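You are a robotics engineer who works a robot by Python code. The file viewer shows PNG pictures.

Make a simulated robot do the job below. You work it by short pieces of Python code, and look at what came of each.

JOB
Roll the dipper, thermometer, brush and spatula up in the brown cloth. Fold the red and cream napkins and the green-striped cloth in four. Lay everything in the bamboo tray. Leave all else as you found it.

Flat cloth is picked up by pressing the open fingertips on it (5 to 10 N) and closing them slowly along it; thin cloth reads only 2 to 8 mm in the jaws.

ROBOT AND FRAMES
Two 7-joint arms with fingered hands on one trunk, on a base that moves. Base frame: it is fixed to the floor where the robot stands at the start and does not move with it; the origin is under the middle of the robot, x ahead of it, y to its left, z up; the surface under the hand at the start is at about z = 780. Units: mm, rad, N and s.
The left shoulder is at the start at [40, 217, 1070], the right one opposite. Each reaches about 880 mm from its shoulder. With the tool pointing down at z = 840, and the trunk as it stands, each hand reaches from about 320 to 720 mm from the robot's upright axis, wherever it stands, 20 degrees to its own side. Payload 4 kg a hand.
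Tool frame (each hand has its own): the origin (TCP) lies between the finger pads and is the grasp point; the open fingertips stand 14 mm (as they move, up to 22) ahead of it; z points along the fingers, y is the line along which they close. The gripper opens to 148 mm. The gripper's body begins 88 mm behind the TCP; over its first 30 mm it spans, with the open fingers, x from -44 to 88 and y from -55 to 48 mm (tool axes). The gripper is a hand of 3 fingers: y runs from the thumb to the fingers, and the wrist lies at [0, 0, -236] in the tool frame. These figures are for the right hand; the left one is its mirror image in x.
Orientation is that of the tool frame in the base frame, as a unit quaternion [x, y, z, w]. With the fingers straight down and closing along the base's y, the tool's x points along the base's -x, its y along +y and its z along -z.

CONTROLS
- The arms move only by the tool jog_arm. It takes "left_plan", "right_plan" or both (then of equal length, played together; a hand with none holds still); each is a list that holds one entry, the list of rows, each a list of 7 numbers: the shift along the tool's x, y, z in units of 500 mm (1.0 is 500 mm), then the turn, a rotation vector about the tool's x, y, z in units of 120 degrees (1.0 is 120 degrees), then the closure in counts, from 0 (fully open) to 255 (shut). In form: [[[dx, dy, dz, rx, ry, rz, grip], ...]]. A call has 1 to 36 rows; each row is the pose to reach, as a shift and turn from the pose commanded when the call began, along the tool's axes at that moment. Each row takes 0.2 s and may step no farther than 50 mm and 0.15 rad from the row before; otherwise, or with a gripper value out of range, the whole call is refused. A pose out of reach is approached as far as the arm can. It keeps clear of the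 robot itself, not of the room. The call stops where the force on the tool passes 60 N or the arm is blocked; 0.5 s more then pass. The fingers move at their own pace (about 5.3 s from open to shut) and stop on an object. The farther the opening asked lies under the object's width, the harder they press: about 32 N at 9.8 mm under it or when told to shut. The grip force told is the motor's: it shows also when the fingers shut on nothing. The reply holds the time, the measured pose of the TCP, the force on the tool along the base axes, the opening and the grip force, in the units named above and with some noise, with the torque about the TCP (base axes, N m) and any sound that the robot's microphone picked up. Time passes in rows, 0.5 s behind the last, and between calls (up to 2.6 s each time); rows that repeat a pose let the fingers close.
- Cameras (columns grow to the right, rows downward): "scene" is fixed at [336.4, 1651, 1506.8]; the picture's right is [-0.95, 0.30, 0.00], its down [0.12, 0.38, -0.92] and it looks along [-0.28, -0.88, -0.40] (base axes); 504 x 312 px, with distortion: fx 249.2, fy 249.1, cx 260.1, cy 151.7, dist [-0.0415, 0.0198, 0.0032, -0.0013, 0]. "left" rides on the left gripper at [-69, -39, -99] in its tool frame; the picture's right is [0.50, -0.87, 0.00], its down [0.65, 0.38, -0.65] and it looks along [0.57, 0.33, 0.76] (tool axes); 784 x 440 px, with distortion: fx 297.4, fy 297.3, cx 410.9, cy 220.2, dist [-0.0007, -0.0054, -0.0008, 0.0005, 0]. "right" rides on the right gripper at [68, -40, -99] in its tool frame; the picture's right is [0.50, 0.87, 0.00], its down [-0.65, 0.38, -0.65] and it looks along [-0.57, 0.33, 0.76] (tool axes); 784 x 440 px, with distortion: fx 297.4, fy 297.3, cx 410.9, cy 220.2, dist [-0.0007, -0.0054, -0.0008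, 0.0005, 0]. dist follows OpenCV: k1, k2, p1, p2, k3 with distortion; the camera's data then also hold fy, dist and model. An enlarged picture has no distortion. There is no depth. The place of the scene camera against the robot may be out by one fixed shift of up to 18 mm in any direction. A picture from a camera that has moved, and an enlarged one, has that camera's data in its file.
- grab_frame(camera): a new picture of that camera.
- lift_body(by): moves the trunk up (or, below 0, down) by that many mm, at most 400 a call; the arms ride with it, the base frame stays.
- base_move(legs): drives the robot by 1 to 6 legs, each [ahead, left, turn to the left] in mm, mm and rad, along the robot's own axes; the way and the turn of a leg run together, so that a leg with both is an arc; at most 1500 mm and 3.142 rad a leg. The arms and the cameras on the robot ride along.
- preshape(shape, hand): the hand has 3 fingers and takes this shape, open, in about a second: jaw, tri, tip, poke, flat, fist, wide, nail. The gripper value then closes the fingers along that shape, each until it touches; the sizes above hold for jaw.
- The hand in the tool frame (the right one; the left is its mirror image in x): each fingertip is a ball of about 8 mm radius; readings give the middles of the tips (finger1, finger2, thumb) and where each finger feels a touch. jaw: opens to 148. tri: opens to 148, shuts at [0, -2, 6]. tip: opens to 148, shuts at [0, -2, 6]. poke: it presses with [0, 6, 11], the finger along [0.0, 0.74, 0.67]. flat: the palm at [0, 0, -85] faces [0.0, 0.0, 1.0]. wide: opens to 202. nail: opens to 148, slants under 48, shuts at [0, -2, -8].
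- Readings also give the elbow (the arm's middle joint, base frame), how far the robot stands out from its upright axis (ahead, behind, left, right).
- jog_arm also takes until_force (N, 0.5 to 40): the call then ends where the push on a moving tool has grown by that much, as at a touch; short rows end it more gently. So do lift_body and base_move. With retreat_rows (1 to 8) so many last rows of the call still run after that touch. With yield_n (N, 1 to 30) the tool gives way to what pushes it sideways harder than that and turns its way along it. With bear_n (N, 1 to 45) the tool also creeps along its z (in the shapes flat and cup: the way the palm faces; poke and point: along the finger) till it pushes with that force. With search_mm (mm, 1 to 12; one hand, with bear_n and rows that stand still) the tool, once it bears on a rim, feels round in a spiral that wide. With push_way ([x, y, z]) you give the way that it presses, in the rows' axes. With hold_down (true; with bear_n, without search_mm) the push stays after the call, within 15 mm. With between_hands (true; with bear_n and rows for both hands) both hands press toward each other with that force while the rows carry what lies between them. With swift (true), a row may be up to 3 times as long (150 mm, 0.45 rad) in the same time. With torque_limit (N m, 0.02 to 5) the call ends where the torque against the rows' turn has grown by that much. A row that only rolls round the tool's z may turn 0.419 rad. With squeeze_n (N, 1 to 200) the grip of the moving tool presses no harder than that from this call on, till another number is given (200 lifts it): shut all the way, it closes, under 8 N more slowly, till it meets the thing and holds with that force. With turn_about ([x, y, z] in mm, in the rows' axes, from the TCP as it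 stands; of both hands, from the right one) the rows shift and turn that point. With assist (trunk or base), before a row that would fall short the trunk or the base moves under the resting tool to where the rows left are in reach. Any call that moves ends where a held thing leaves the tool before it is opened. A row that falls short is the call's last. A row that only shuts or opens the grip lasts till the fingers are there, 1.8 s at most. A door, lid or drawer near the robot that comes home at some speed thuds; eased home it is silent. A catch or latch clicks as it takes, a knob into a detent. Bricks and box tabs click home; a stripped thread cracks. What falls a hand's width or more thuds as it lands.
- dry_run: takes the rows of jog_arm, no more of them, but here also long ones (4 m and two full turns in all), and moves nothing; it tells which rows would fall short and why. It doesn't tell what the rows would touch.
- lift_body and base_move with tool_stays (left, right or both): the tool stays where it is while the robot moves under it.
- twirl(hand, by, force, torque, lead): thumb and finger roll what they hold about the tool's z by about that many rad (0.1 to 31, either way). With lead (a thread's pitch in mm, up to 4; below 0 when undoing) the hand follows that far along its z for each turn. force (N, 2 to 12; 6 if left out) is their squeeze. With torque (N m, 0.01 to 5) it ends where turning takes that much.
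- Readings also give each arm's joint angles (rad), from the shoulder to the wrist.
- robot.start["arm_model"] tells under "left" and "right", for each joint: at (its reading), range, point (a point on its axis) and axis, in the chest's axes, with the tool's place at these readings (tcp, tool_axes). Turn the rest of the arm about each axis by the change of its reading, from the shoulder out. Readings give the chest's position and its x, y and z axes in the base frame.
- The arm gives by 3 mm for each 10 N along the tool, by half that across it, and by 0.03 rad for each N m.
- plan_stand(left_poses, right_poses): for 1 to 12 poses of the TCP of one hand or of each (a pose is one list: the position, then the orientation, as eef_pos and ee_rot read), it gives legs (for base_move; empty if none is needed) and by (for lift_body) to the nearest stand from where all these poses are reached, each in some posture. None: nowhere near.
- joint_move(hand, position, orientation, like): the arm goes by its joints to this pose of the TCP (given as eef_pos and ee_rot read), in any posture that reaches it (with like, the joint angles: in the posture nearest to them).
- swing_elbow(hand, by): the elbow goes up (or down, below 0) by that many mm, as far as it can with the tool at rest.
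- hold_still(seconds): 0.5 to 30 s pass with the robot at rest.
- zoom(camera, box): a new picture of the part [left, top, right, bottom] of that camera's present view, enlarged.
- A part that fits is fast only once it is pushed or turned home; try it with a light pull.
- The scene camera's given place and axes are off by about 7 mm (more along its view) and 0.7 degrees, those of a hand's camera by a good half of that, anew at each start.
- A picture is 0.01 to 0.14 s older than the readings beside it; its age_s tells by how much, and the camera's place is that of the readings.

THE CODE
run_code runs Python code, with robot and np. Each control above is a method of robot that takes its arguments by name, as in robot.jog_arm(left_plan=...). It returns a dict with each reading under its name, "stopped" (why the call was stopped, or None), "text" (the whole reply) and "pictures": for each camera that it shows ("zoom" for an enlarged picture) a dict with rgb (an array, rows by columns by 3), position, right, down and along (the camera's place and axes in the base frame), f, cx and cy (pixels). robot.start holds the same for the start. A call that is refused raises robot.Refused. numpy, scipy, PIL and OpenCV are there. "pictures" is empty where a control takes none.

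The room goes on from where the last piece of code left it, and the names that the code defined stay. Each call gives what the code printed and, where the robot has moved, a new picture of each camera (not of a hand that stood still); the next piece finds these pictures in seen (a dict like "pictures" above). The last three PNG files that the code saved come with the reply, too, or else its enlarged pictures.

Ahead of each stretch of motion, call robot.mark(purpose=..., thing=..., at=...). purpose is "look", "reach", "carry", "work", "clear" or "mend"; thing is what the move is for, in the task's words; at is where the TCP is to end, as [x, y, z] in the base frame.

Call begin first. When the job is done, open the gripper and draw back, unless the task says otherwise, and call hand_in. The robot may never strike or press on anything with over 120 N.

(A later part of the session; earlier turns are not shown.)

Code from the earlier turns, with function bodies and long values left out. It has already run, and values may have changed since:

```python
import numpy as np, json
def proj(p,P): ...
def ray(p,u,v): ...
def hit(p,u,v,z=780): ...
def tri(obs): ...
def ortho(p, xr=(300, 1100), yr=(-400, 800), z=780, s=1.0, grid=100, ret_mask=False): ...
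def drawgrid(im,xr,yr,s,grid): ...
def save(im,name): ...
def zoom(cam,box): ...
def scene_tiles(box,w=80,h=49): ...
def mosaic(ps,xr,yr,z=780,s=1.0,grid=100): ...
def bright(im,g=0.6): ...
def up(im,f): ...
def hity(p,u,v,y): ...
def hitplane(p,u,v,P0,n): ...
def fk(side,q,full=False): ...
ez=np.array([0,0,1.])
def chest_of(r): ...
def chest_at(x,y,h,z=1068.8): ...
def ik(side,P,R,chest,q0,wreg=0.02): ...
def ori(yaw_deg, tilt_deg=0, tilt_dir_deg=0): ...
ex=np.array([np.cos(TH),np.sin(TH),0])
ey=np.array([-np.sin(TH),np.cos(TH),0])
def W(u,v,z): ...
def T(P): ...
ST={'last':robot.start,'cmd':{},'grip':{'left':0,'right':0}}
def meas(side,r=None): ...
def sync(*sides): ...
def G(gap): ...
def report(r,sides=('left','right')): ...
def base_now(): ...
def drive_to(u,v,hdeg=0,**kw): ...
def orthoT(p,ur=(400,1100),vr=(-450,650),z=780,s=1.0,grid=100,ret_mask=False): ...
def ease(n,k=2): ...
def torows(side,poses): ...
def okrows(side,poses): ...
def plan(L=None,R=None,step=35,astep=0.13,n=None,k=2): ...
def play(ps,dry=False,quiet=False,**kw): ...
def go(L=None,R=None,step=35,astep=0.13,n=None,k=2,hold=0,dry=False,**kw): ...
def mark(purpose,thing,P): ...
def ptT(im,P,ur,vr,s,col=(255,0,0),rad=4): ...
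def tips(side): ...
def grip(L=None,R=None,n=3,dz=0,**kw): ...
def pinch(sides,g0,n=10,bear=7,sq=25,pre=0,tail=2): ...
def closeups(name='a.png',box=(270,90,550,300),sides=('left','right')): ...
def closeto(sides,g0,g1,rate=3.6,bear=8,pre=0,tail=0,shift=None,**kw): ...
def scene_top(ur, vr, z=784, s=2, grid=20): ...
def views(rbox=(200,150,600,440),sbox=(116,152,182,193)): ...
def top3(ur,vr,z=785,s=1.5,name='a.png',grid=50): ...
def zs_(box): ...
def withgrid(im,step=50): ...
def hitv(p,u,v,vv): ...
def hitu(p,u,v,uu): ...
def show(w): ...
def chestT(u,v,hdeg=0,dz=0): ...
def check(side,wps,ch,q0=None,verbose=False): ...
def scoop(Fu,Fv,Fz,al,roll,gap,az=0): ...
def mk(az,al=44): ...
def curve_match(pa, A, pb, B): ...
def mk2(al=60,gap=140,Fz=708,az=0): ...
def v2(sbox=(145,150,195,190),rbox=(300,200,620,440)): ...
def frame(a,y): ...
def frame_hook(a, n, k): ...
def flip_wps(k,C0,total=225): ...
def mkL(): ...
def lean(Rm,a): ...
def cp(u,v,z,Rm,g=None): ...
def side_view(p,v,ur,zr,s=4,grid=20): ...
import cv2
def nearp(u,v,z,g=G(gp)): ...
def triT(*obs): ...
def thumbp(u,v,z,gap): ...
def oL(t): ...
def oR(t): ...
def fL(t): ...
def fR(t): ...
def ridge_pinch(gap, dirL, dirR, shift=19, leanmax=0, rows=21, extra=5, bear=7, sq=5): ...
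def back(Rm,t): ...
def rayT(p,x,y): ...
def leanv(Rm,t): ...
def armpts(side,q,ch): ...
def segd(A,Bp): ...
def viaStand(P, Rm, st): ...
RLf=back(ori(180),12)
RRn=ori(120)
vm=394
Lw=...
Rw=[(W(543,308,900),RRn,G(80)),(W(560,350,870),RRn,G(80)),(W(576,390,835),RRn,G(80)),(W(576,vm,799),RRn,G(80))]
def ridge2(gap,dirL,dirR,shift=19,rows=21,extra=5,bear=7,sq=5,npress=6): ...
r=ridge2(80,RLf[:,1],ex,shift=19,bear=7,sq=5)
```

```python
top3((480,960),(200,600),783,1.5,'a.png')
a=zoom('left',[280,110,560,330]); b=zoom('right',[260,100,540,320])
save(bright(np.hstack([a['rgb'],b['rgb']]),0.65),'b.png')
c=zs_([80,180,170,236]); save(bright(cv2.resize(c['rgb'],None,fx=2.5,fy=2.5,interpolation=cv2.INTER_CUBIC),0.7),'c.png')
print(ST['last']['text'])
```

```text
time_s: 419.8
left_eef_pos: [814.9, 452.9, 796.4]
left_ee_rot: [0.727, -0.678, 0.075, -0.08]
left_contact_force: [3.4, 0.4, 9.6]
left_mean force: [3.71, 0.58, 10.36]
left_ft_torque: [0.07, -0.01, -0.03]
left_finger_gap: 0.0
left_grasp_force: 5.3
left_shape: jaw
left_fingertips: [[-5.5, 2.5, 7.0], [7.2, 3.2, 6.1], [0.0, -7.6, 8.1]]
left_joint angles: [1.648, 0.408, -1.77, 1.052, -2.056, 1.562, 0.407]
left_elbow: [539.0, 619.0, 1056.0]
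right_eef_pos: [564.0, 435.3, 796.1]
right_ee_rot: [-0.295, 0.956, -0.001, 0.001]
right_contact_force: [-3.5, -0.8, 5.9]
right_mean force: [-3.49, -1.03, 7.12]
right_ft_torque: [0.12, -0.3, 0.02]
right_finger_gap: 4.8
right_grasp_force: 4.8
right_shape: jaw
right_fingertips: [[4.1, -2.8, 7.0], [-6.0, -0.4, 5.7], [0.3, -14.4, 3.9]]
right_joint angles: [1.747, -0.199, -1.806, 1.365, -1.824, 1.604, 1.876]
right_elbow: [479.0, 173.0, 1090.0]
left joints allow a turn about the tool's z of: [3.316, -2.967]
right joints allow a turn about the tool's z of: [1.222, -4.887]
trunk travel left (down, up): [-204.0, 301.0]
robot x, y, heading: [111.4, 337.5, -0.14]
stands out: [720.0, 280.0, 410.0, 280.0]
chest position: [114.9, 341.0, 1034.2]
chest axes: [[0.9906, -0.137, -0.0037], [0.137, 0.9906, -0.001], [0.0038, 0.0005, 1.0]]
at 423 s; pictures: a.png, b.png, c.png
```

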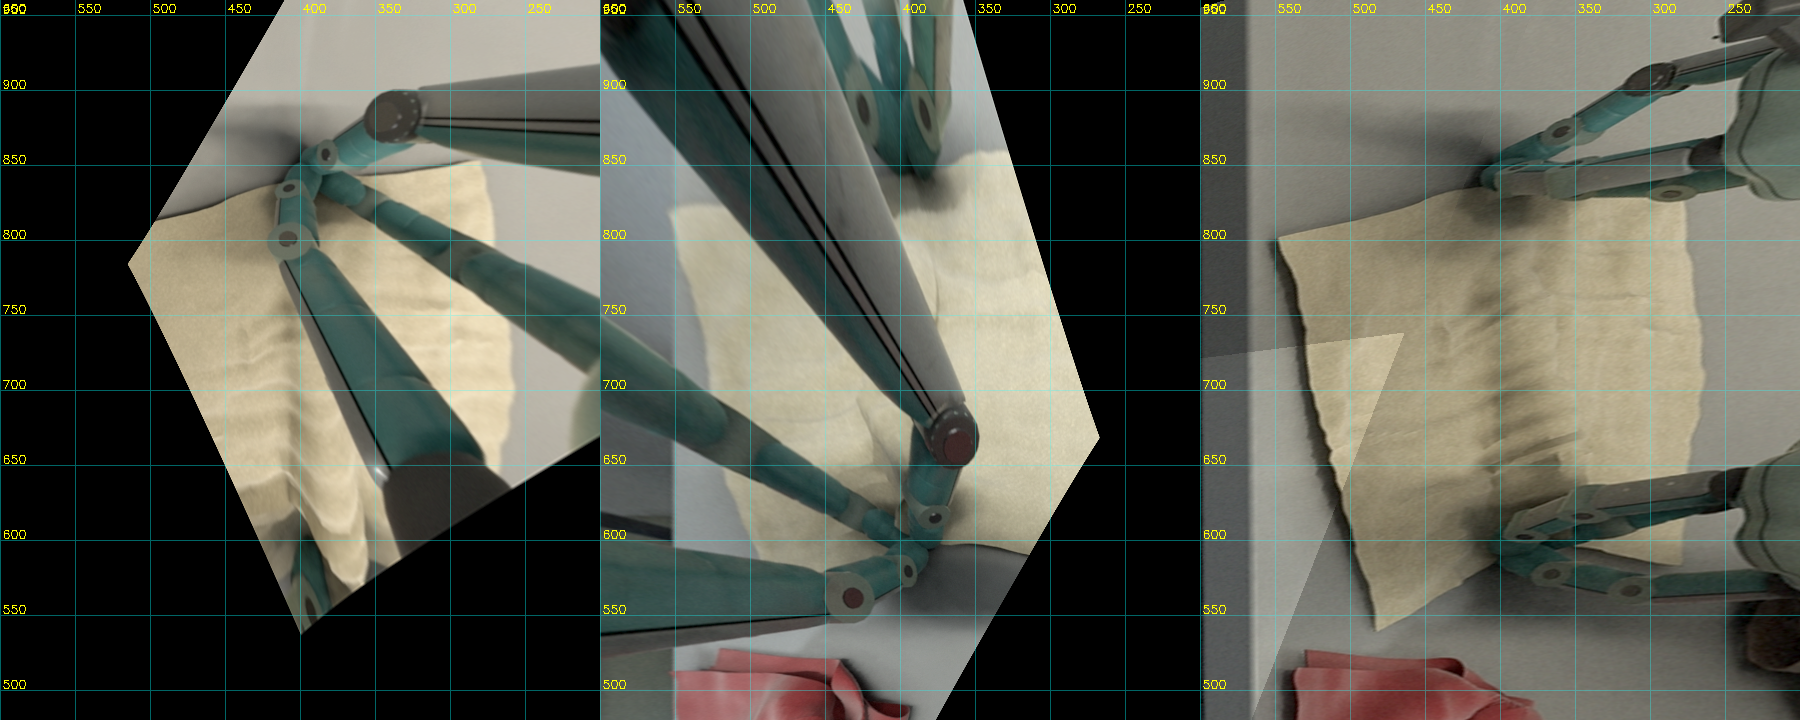

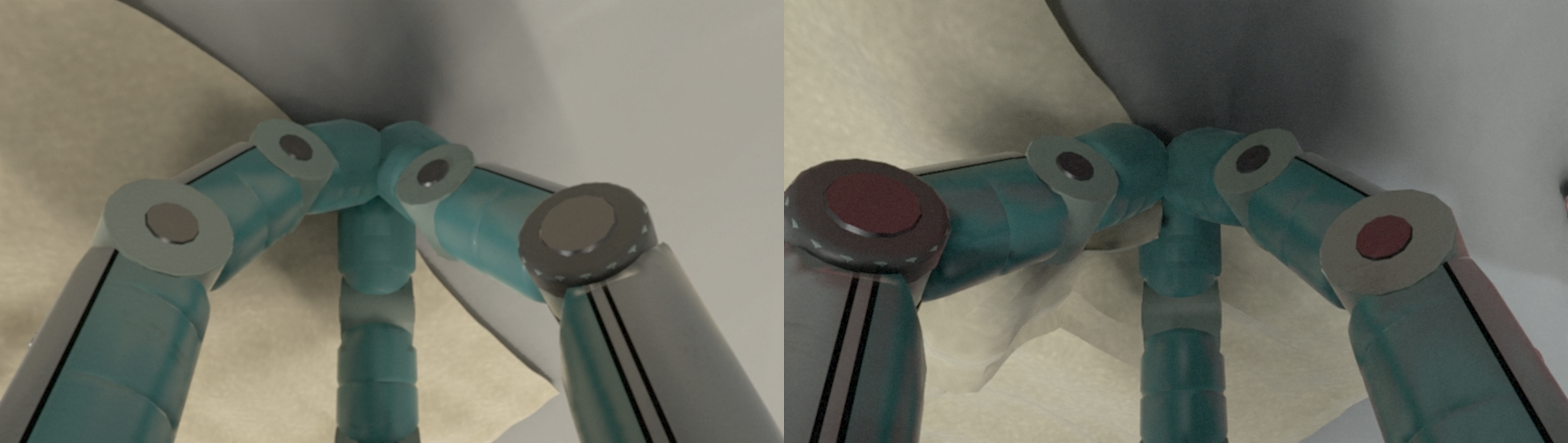

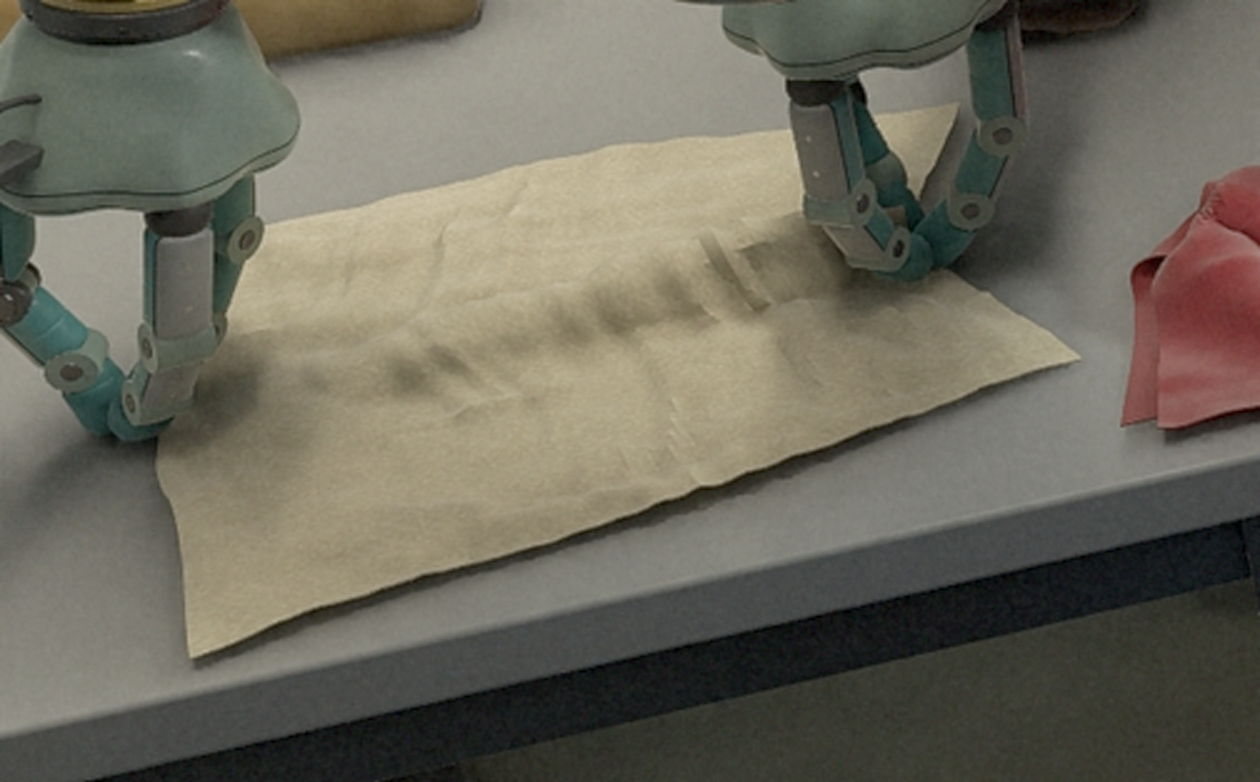

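```python
mark('mend','cream napkin',W(835,414,797))
RLf=ori(190,6,10); din=-(np.cos(np.radians(10))*ex+np.sin(np.radians(10))*ey)
Cc=T(W(835,413.5,0)+23*din-24*din); print(Cc)
P0,R0=ST['cmd']['left']
r=go(L=[(P0+W(2,0,20),R0,G(15)),cp(Cc[0]+2,Cc[1],818,RLf,G(62)),cp(Cc[0],Cc[1],808,RLf,G(80)),cp(Cc[0],Cc[1],798,RLf,G(80))],squeeze_n=9)
print([T(t).round(0) for t in tips('left')])
top3((480,960),(200,600),783,1.5,'a.png')
```

```text
[835.98 413.67   0.  ]
  off left [-2.6  0.3 -5.4]
t 426.6 stopped: None
  left uvz [832.8 413.9 798.6] zdir [ 0.11  0.02 -0.99] yaw 189.9 F [0.1, -0.8, 0.5] gap 79.0 gf 0.1 q [ 1.66  0.4  -1.79  0.97 -2.    1.68  0.43]
   left joints allow a turn about the tool's z of: [3.316, -2.793]
[array([803., 450., 790.]), array([817., 369., 791.]), array([880., 422., 798.])]
at 427 s; pictures: scene, left, a.png
```

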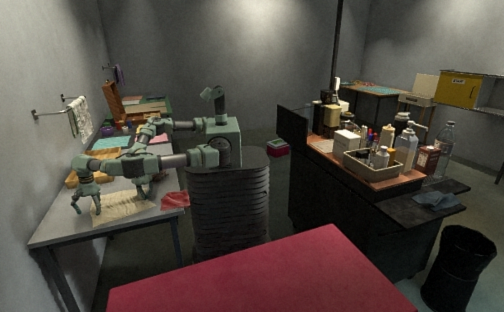

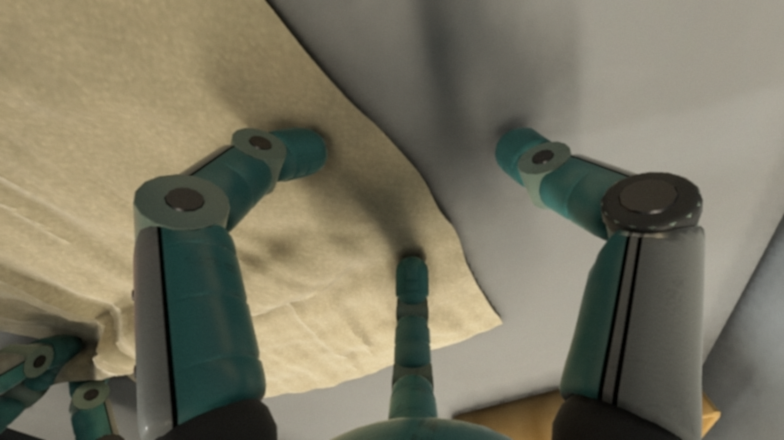

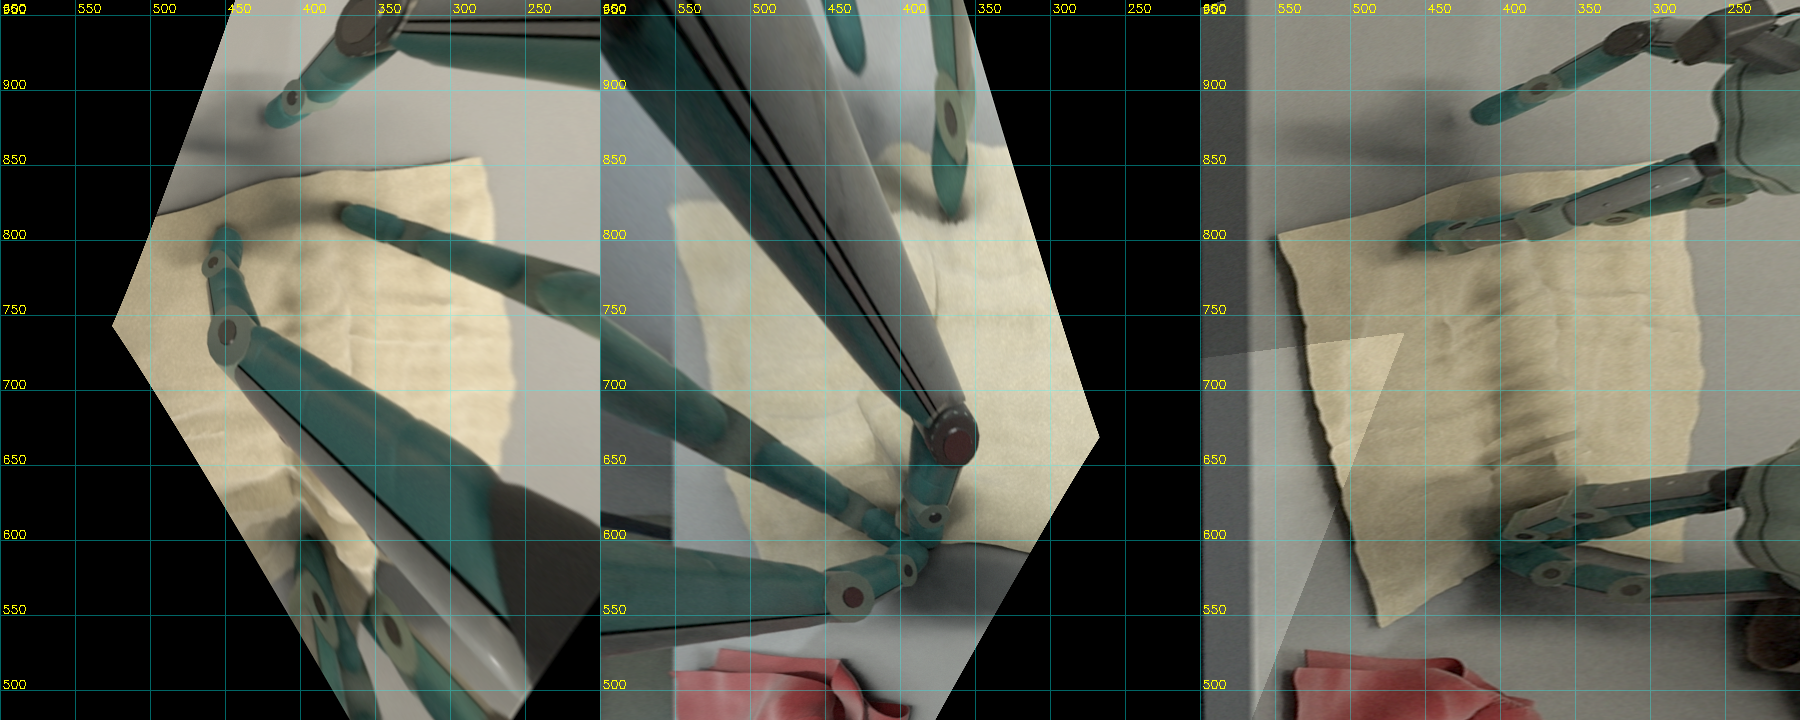

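```python
def ridge3(dirs,gap=80,shift=17,dz=0,rows=19,extra=4,bear=7,sq=5,npress=4):
    # dirs: {side: inward unit direction}; dz: {side: extra sinking for a tilted hand}
    g={('L' if s=='left' else 'R'):G(gap) for s in dirs}
    r=grip(**g,n=npress,bear_n=bear,squeeze_n=sq,quiet=True)
    for k in range(2):
        print('pressed',[(T(meas(s)[0]).round(1),r[s+'_contact_force']) for s in dirs])
        if min(r[s+'_contact_force'][2] for s in dirs)>4: break
        r=grip(**g,n=3,bear_n=bear,quiet=True)
    ps={}
    for s,d in dirs.items():
        P0,R0=ST['cmd'][s]; dzs=dz.get(s,0) if isinstance(dz,dict) else dz
        ps[s]=[(P0+min(1,(i+0.5)/rows)*(shift*d-dzs*ez),R0,255) for i in range(1,rows+extra+1)]
    r=play(ps,bear_n=bear,squeeze_n=sq)
    for s in dirs: print(s,[T(t).round(0) for t in tips(s)])
    return r
r=ridge3({'left':din},shift=16,dz={'left':2.1},bear=7,sq=5)
top3((480,960),(200,600),783,1.5,'a.png')
c=zs_([80,180,170,236]); save(bright(cv2.resize(c['rgb'],None,fx=2.5,fy=2.5,interpolation=cv2.INTER_CUBIC),0.7),'c.png')
```

```text
pressed [(array([833.5, 413.4, 797.7]), [-1.0, 0.3, 8.7])]
t 432.5 stopped: None
  left uvz [818.7 410.6 796.7] zdir [ 0.11  0.02 -0.99] yaw 189.9 F [1.0, -0.4, 7.5] gap 5.6 gf 5.3 q [ 1.66  0.44 -1.78  1.08 -2.02  1.67  0.51]
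   left_mean force: [1.38, -0.37, 7.23] | left_touch: [-, [6.1, 10.1, 15.7], -] | right_mean force: [-2.73, -0.79, 5.74] | left joints allow a turn about the tool's z of: [3.491, -2.618]
left [array([801., 434., 790.]), array([815., 400., 789.]), array([822., 412., 790.])]
at 433 s; pictures: scene, left, a.png, c.png
```

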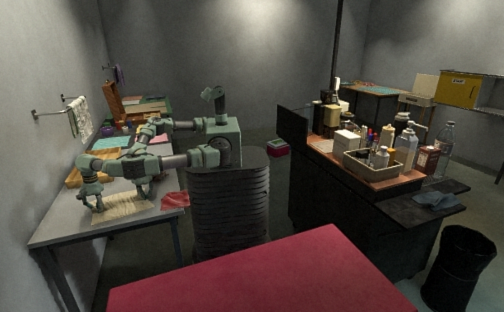

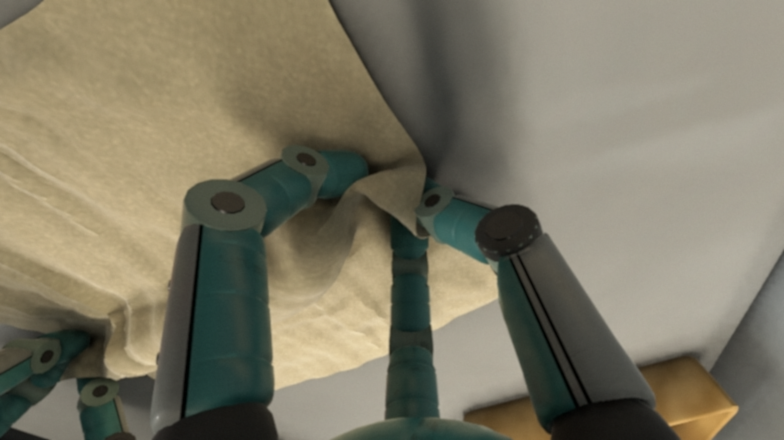

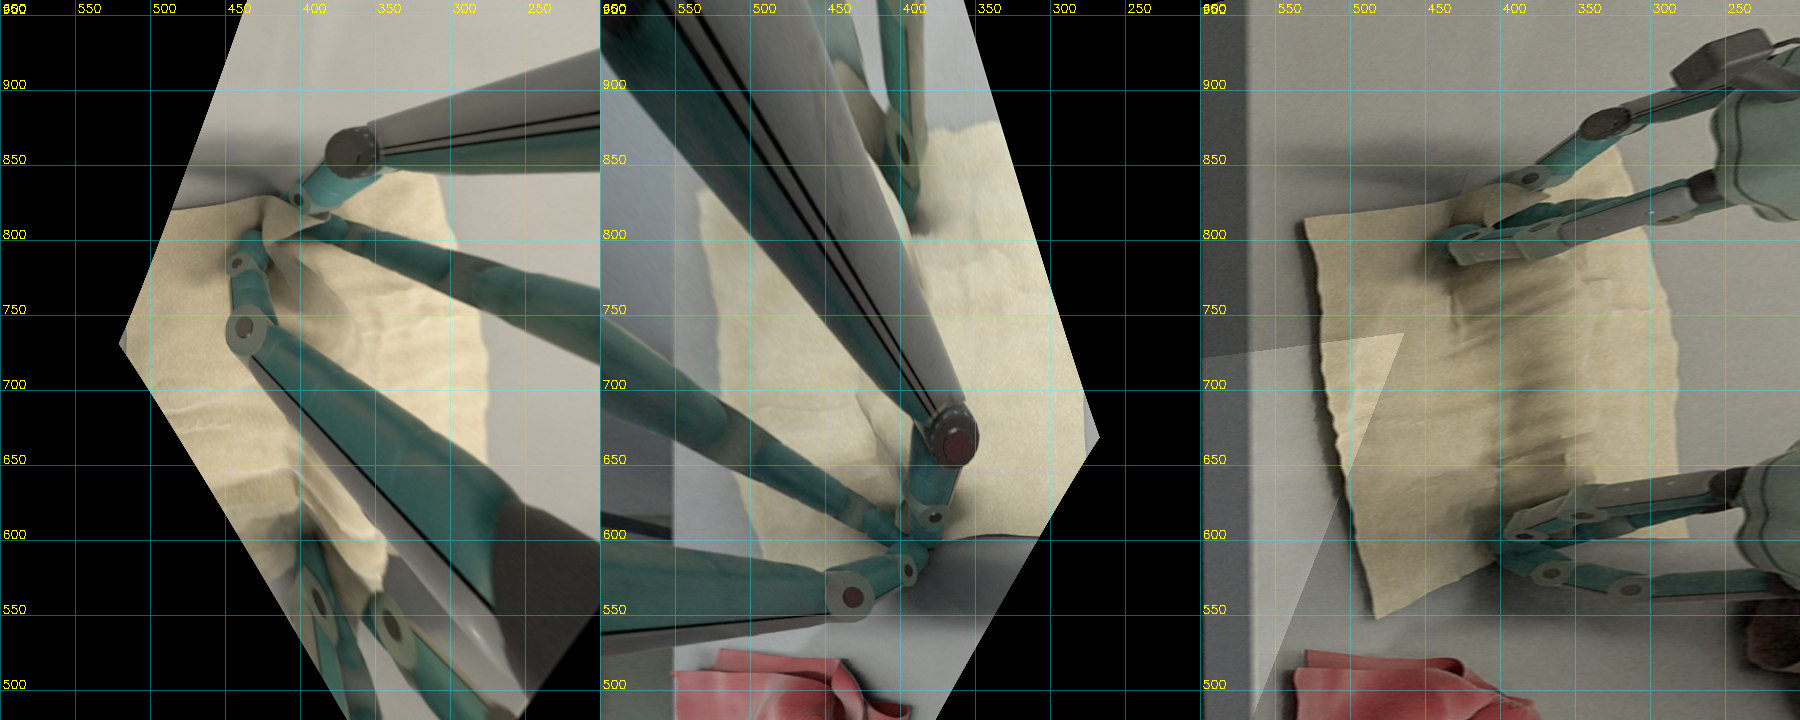

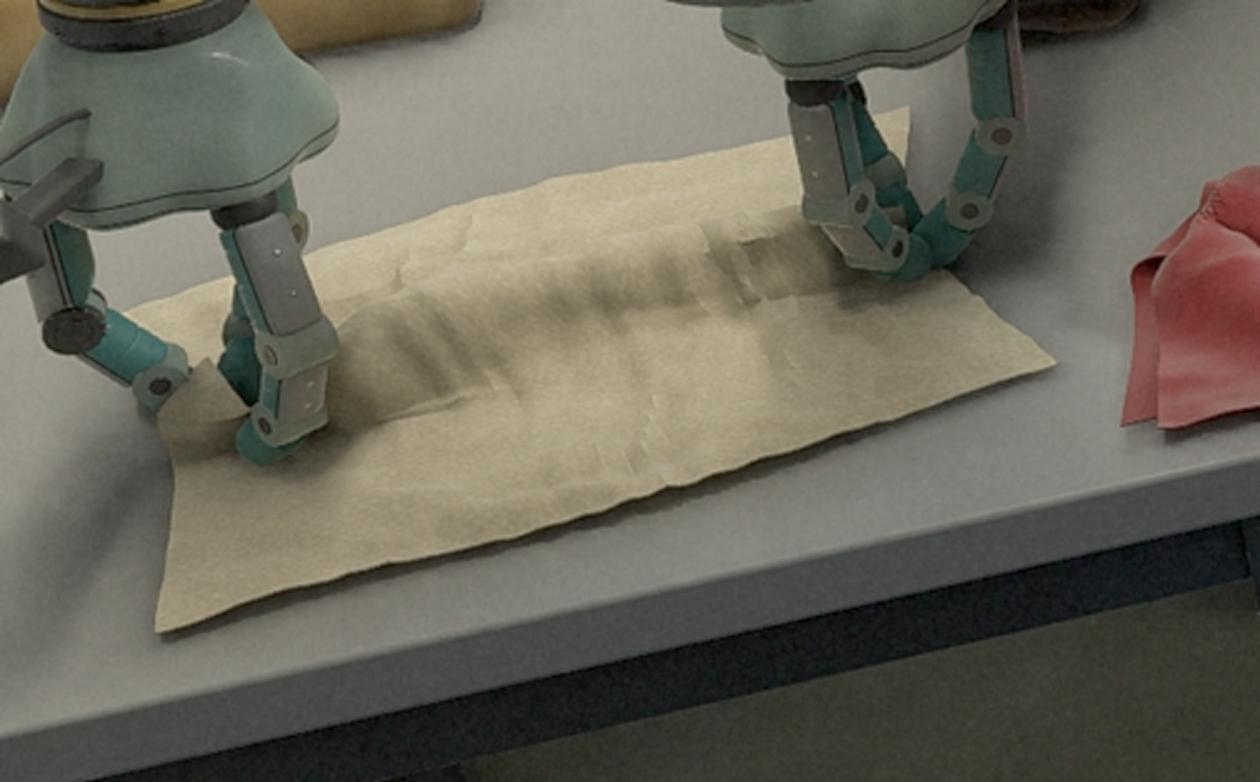

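```python
mark('work','cream napkin',W(819,411,797))
r=grip(L=255,R=255,n=4,bear_n=4,squeeze_n=10)
for s in('left','right'): print(s,[T(t).round(0) for t in tips(s)])
a=zoom('left',[280,110,560,330]); b=zoom('right',[260,100,540,320])
save(bright(np.hstack([a['rgb'],b['rgb']]),0.65),'b.png')
c=zs_([80,180,170,236]); save(bright(cv2.resize(c['rgb'],None,fx=2.5,fy=2.5,interpolation=cv2.INTER_CUBIC),0.7),'c.png')
```

```text
t 433.5 stopped: None
  left uvz [818.4 410.7 796.6] zdir [ 0.11  0.02 -0.99] yaw 190.0 F [0.6, -0.8, 4.6] gap 3.6 gf 10.0 q [ 1.66  0.44 -1.78  1.08 -2.02  1.68  0.51]
  right uvz [594.  394.3 796.1] zdir [ 0. -0. -1.] yaw 120.2 F [-2.9, -0.8, 4.0] gap 4.2 gf 9.6 q [ 1.75 -0.2  -1.81  1.36 -1.82  1.6   1.88]
   left_mean force: [1.05, -0.56, 5.41] | left_touch: [-, [4.9, 11.0, 15.4], -] | right_mean force: [-2.97, -0.86, 5.22] | left joints allow a turn about the tool's z of: [3.491, -2.618] | right joints allow a turn about the tool's z of: [1.222, -4.887]
left [array([805., 427., 794.]), array([813., 401., 790.]), array([820., 411., 790.])]
right [array([592., 390., 789.]), array([599., 397., 790.]), array([601., 382., 792.])]
at 434 s; pictures: scene, b.png, c.png
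```

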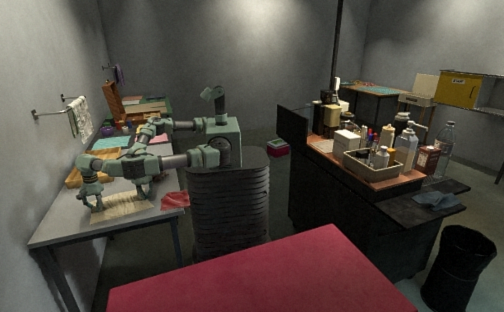

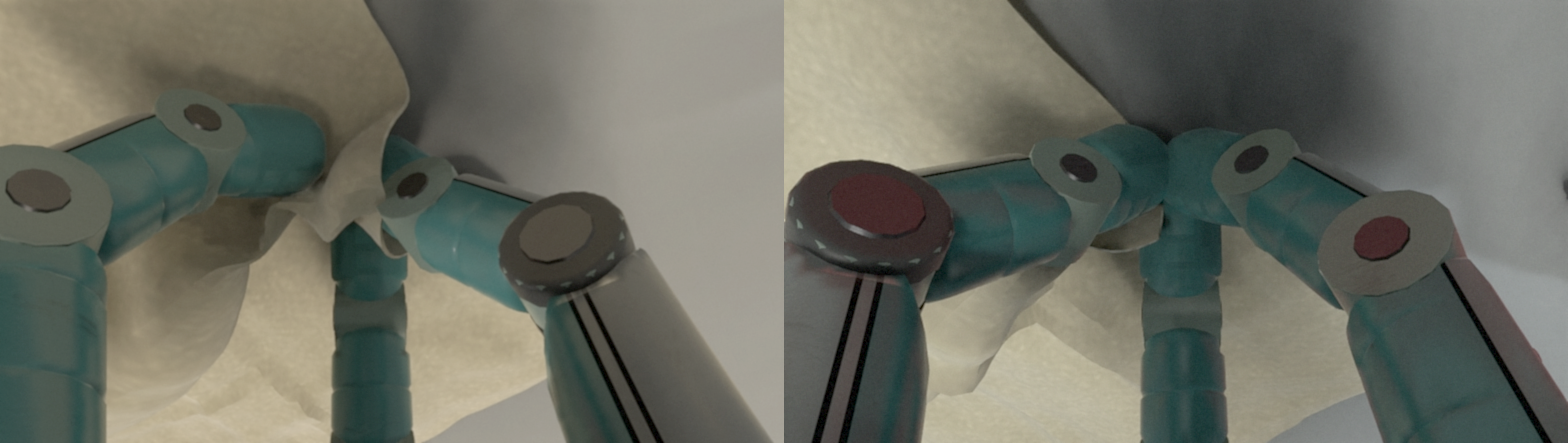

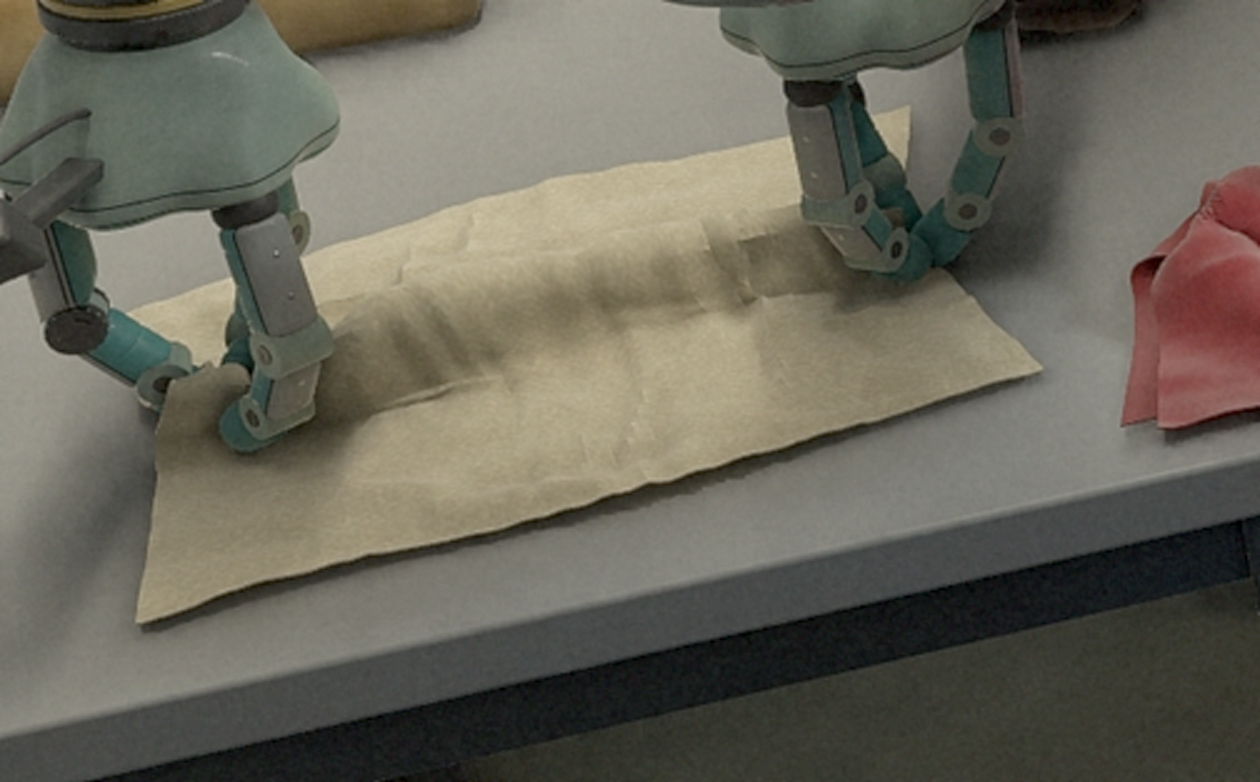

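```python
mark('work','cream napkin',W(815,420,905))
RLf=back(ori(182),8); RRn=ori(120)
PL0,RL0=ST['cmd']['left']; PR0,RR0=ST['cmd']['right']
r=go(L=[(PL0+W(0,0,14),RL0,255),(W(818,410,850),RLf,255),(W(812,415,905),RLf,255)],R=[(PR0+W(0,0,14),RR0,255),(W(590,403,850),RRn,255),(W(582,415,905),RRn,255)],step=12,squeeze_n=10)
for s in('left','right'): print(s,[T(t).round(0) for t in tips(s)])
c=zs_([80,165,170,225]); save(bright(cv2.resize(c['rgb'],None,fx=2.5,fy=2.5,interpolation=cv2.INTER_CUBIC),0.7),'c.png')
```

```text
t 436.8 stopped: None
  left uvz [811.  415.5 902.6] zdir [ 0.14 -0.   -0.99] yaw 182.2 F [0.0, 0.0, -0.1] gap 3.4 gf 9.9 q [ 1.86  0.47 -1.8   1.14 -1.97  1.81  0.32]
  right uvz [582.3 415.1 903.6] zdir [ 0.  0. -1.] yaw 120.2 F [-1.1, -0.3, -1.5] gap 4.2 gf 9.8 q [ 1.95 -0.24 -1.7   1.3  -1.71  1.76  1.78]
   left joints allow a turn about the tool's z of: [3.316, -2.967] | right joints allow a turn about the tool's z of: [1.222, -4.712]
left [array([801., 433., 900.]), array([806., 407., 895.]), array([813., 416., 897.])]
right [array([580., 411., 897.]), array([588., 418., 898.]), array([589., 403., 900.])]
at 437 s; pictures: scene, right, left, c.png
```

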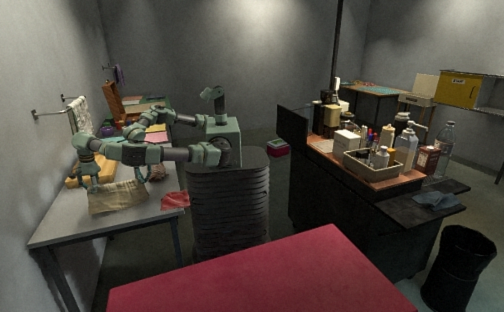

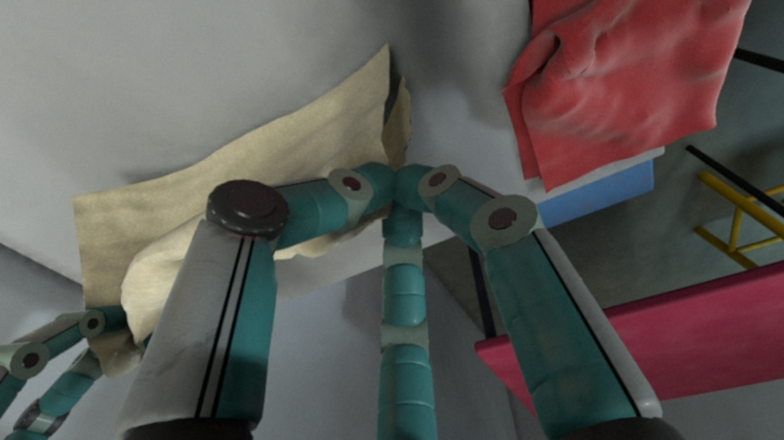

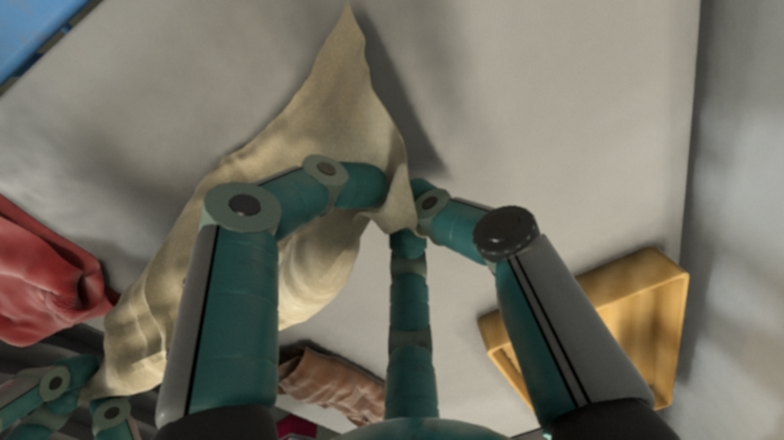

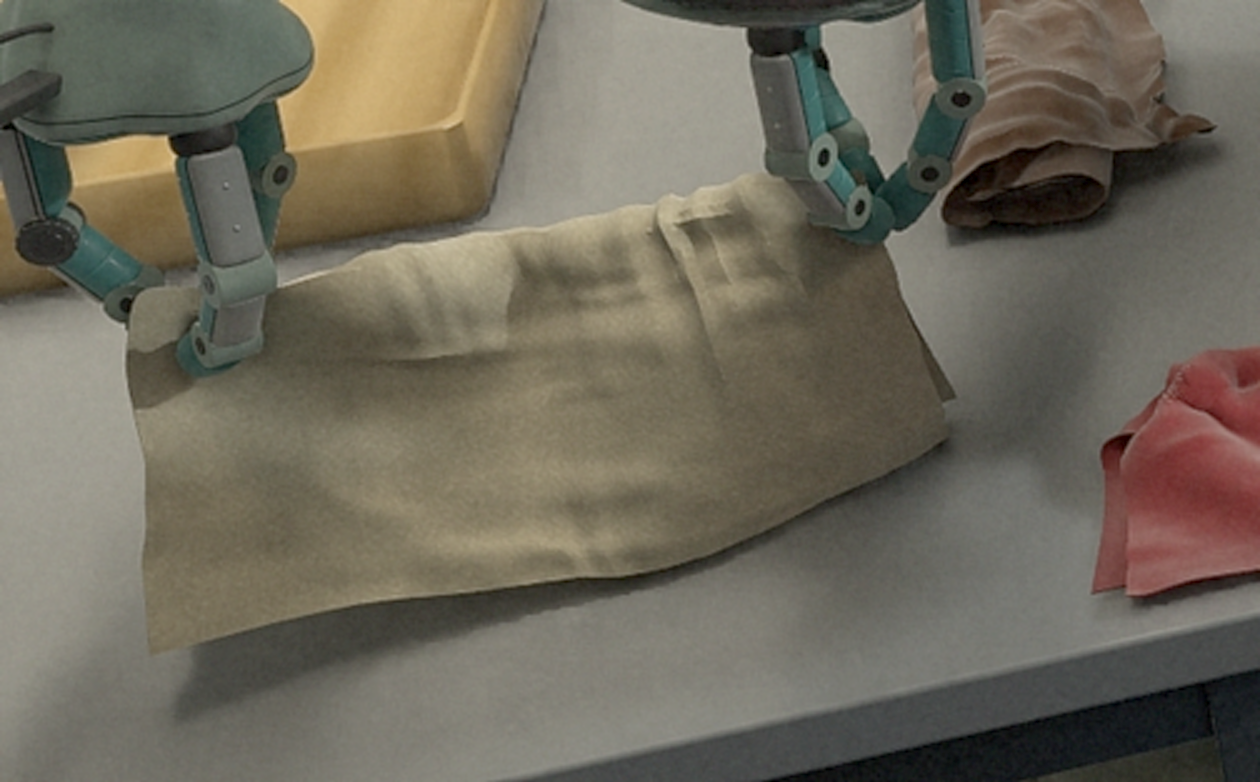

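```python
def cL(u,v,z,t): return cp(u,v,z,leanv(RLf,t),255)
def cR(u,v,z,t): return cp(u,v,z,leanv(RRn,t),255)
D=231
pts=[(575,470,912,12),(566,550,905,26),(562,598,875,35),(562,600,848,35)]
Lw=[cL(u+D,v,z,t) for u,v,z,t in pts]; Rw=[cR(u,v,z,t) for u,v,z,t in pts]
print(check('left',Lw,chest_of(ST['last'])),check('right',Rw,chest_of(ST['last']),verbose=True))
r=go(L=Lw,R=Rw,dry=True,step=25)
if 'every row is in reach' in r['text']:
    mark('work','cream napkin',Lw[-1][0])
    r=go(L=Lw,R=Rw,step=25)
    c=zs_([70,165,190,255]); save(bright(cv2.resize(c['rgb'],None,fx=2.5,fy=2.5,interpolation=cv2.INTER_CUBIC),0.7),'c.png')
```

```text
[ 1.88 -0.24 -1.58  1.29 -1.7   1.64  1.87] 0.0 0.0 elbow [ 478.  158. 1139.]
   [ 1.74 -0.3  -1.48  1.28 -1.74  1.43  2.01] 0.0 0.0 elbow [ 485.  178. 1096.]
   [ 1.6  -0.34 -1.47  1.27 -1.81  1.25  2.09] 0.0 0.0 elbow [ 488.  191. 1048.]
   [ 1.55 -0.35 -1.51  1.27 -1.84  1.21  2.09] 0.0 0.0 elbow [ 487.  193. 1030.]
(np.float64(0.0), np.float64(0.32)) (np.float64(0.0), np.float64(0.06))
DRY 11 every row is in reach
left fingertips at the last pose, as now bent (base frame): [[736.0, 667.0, 858.0], [742.0, 648.0, 839.0], [749.0, 655.0, 846.0]]
right fingertips at the last pose, as now bent (base frame): [[516.0, 636.0, 844.0], [524.0, 641.0, 849.0], [526.0, 628.0, 842.0]]
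t 440.2 stopped: None
  left uvz [791.1 596.7 850.3] zdir [ 0.14  0.57 -0.81] yaw 176.9 F [1.1, -1.9, 1.1] gap 3.1 gf 10.0 q [ 1.94  0.55 -2.24  1.37 -2.28  1.93  0.29]
  right uvz [562.1 596.1 851.2] zdir [-0.    0.57 -0.82] yaw 125.5 F [-1.4, 1.1, -0.1] gap 3.9 gf 9.8 q [ 1.56 -0.34 -1.52  1.29 -1.83  1.2   2.11]
   left joints allow a turn about the tool's z of: [3.316, -2.967] | right joints allow a turn about the tool's z of: [1.047, -5.061]
at 440 s; pictures: scene, right, left, c.png
```

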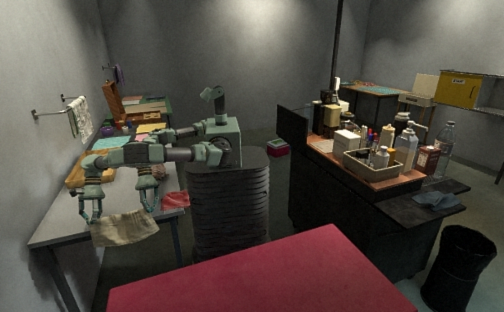

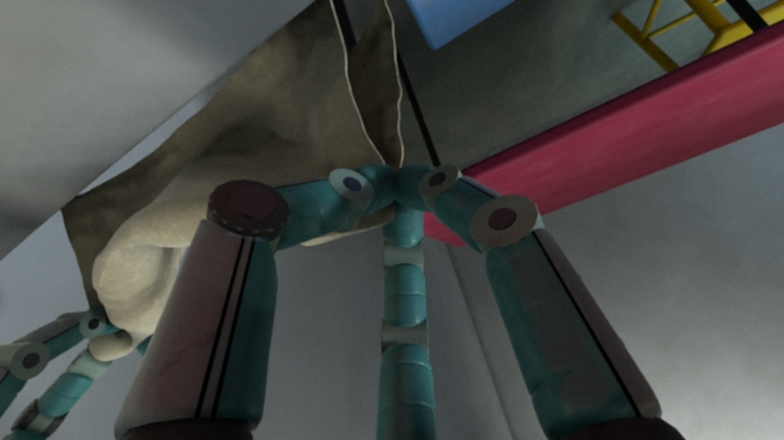

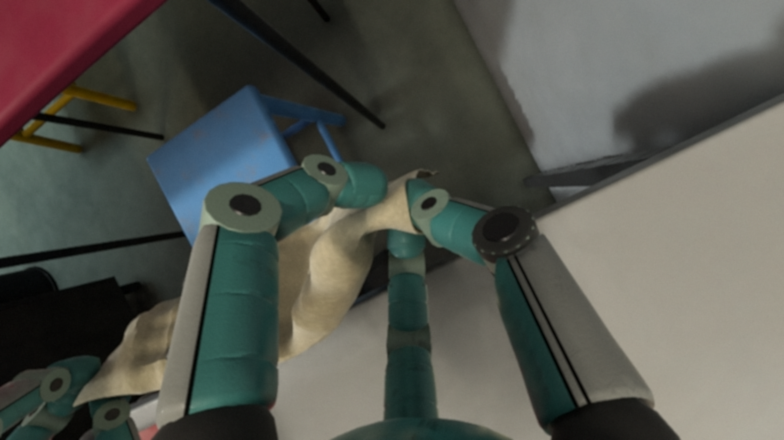

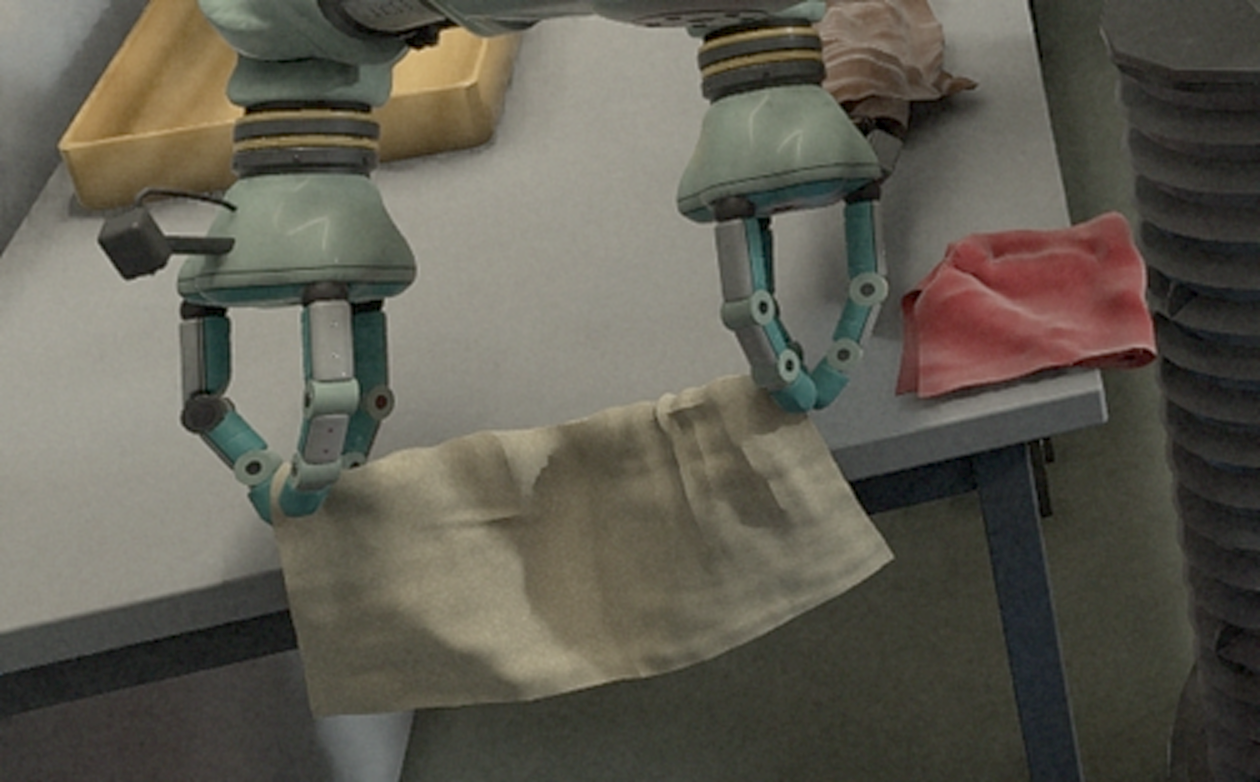

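```python
pts=[(570,560,832,35),(572,500,820,35),(570,430,812,33),(564,358,804,26)]
Lw=[cL(u+D,v,z,t) for u,v,z,t in pts]; Rw=[cR(u,v,z,t) for u,v,z,t in pts]
r=go(L=Lw,R=Rw,dry=True,step=20)
if 'every row is in reach' in r['text']:
    mark('work','cream napkin',Lw[-1][0])
    r=go(L=Lw,R=Rw,step=20)
    c=zs_([80,175,180,240]); save(bright(cv2.resize(c['rgb'],None,fx=2.5,fy=2.5,interpolation=cv2.INTER_CUBIC),0.7),'c.png')
    top3((480,900),(200,600),786,1.5,'a.png')
```

```text
DRY 15 every row is in reach
left fingertips at the last pose, as now bent (base frame): [[754.0, 427.0, 811.0], [760.0, 405.0, 795.0], [767.0, 413.0, 801.0]]
right fingertips at the last pose, as now bent (base frame): [[536.0, 394.0, 800.0], [543.0, 400.0, 804.0], [545.0, 387.0, 800.0]]
t 446.2 stopped: None
  left uvz [793.4 355.7 806.7] zdir [ 0.14  0.44 -0.89] yaw 178.3 F [0.9, -1.5, 0.8] gap 3.1 gf 9.7 q [ 1.74  0.07 -2.07  0.91 -2.15  1.95  0.36]
  right uvz [564.5 355.5 808.3] zdir [-0.    0.44 -0.9 ] yaw 122.7 F [-0.7, 0.3, -0.4] gap 3.9 gf 10.3 q [ 1.57  0.22 -1.61  1.79 -1.84  1.28  2.03]
   left joints allow a turn about the tool's z of: [3.316, -2.793] | right joints allow a turn about the tool's z of: [1.047, -5.061]
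at 446 s; pictures: scene, right, left, c.png, a.png
```

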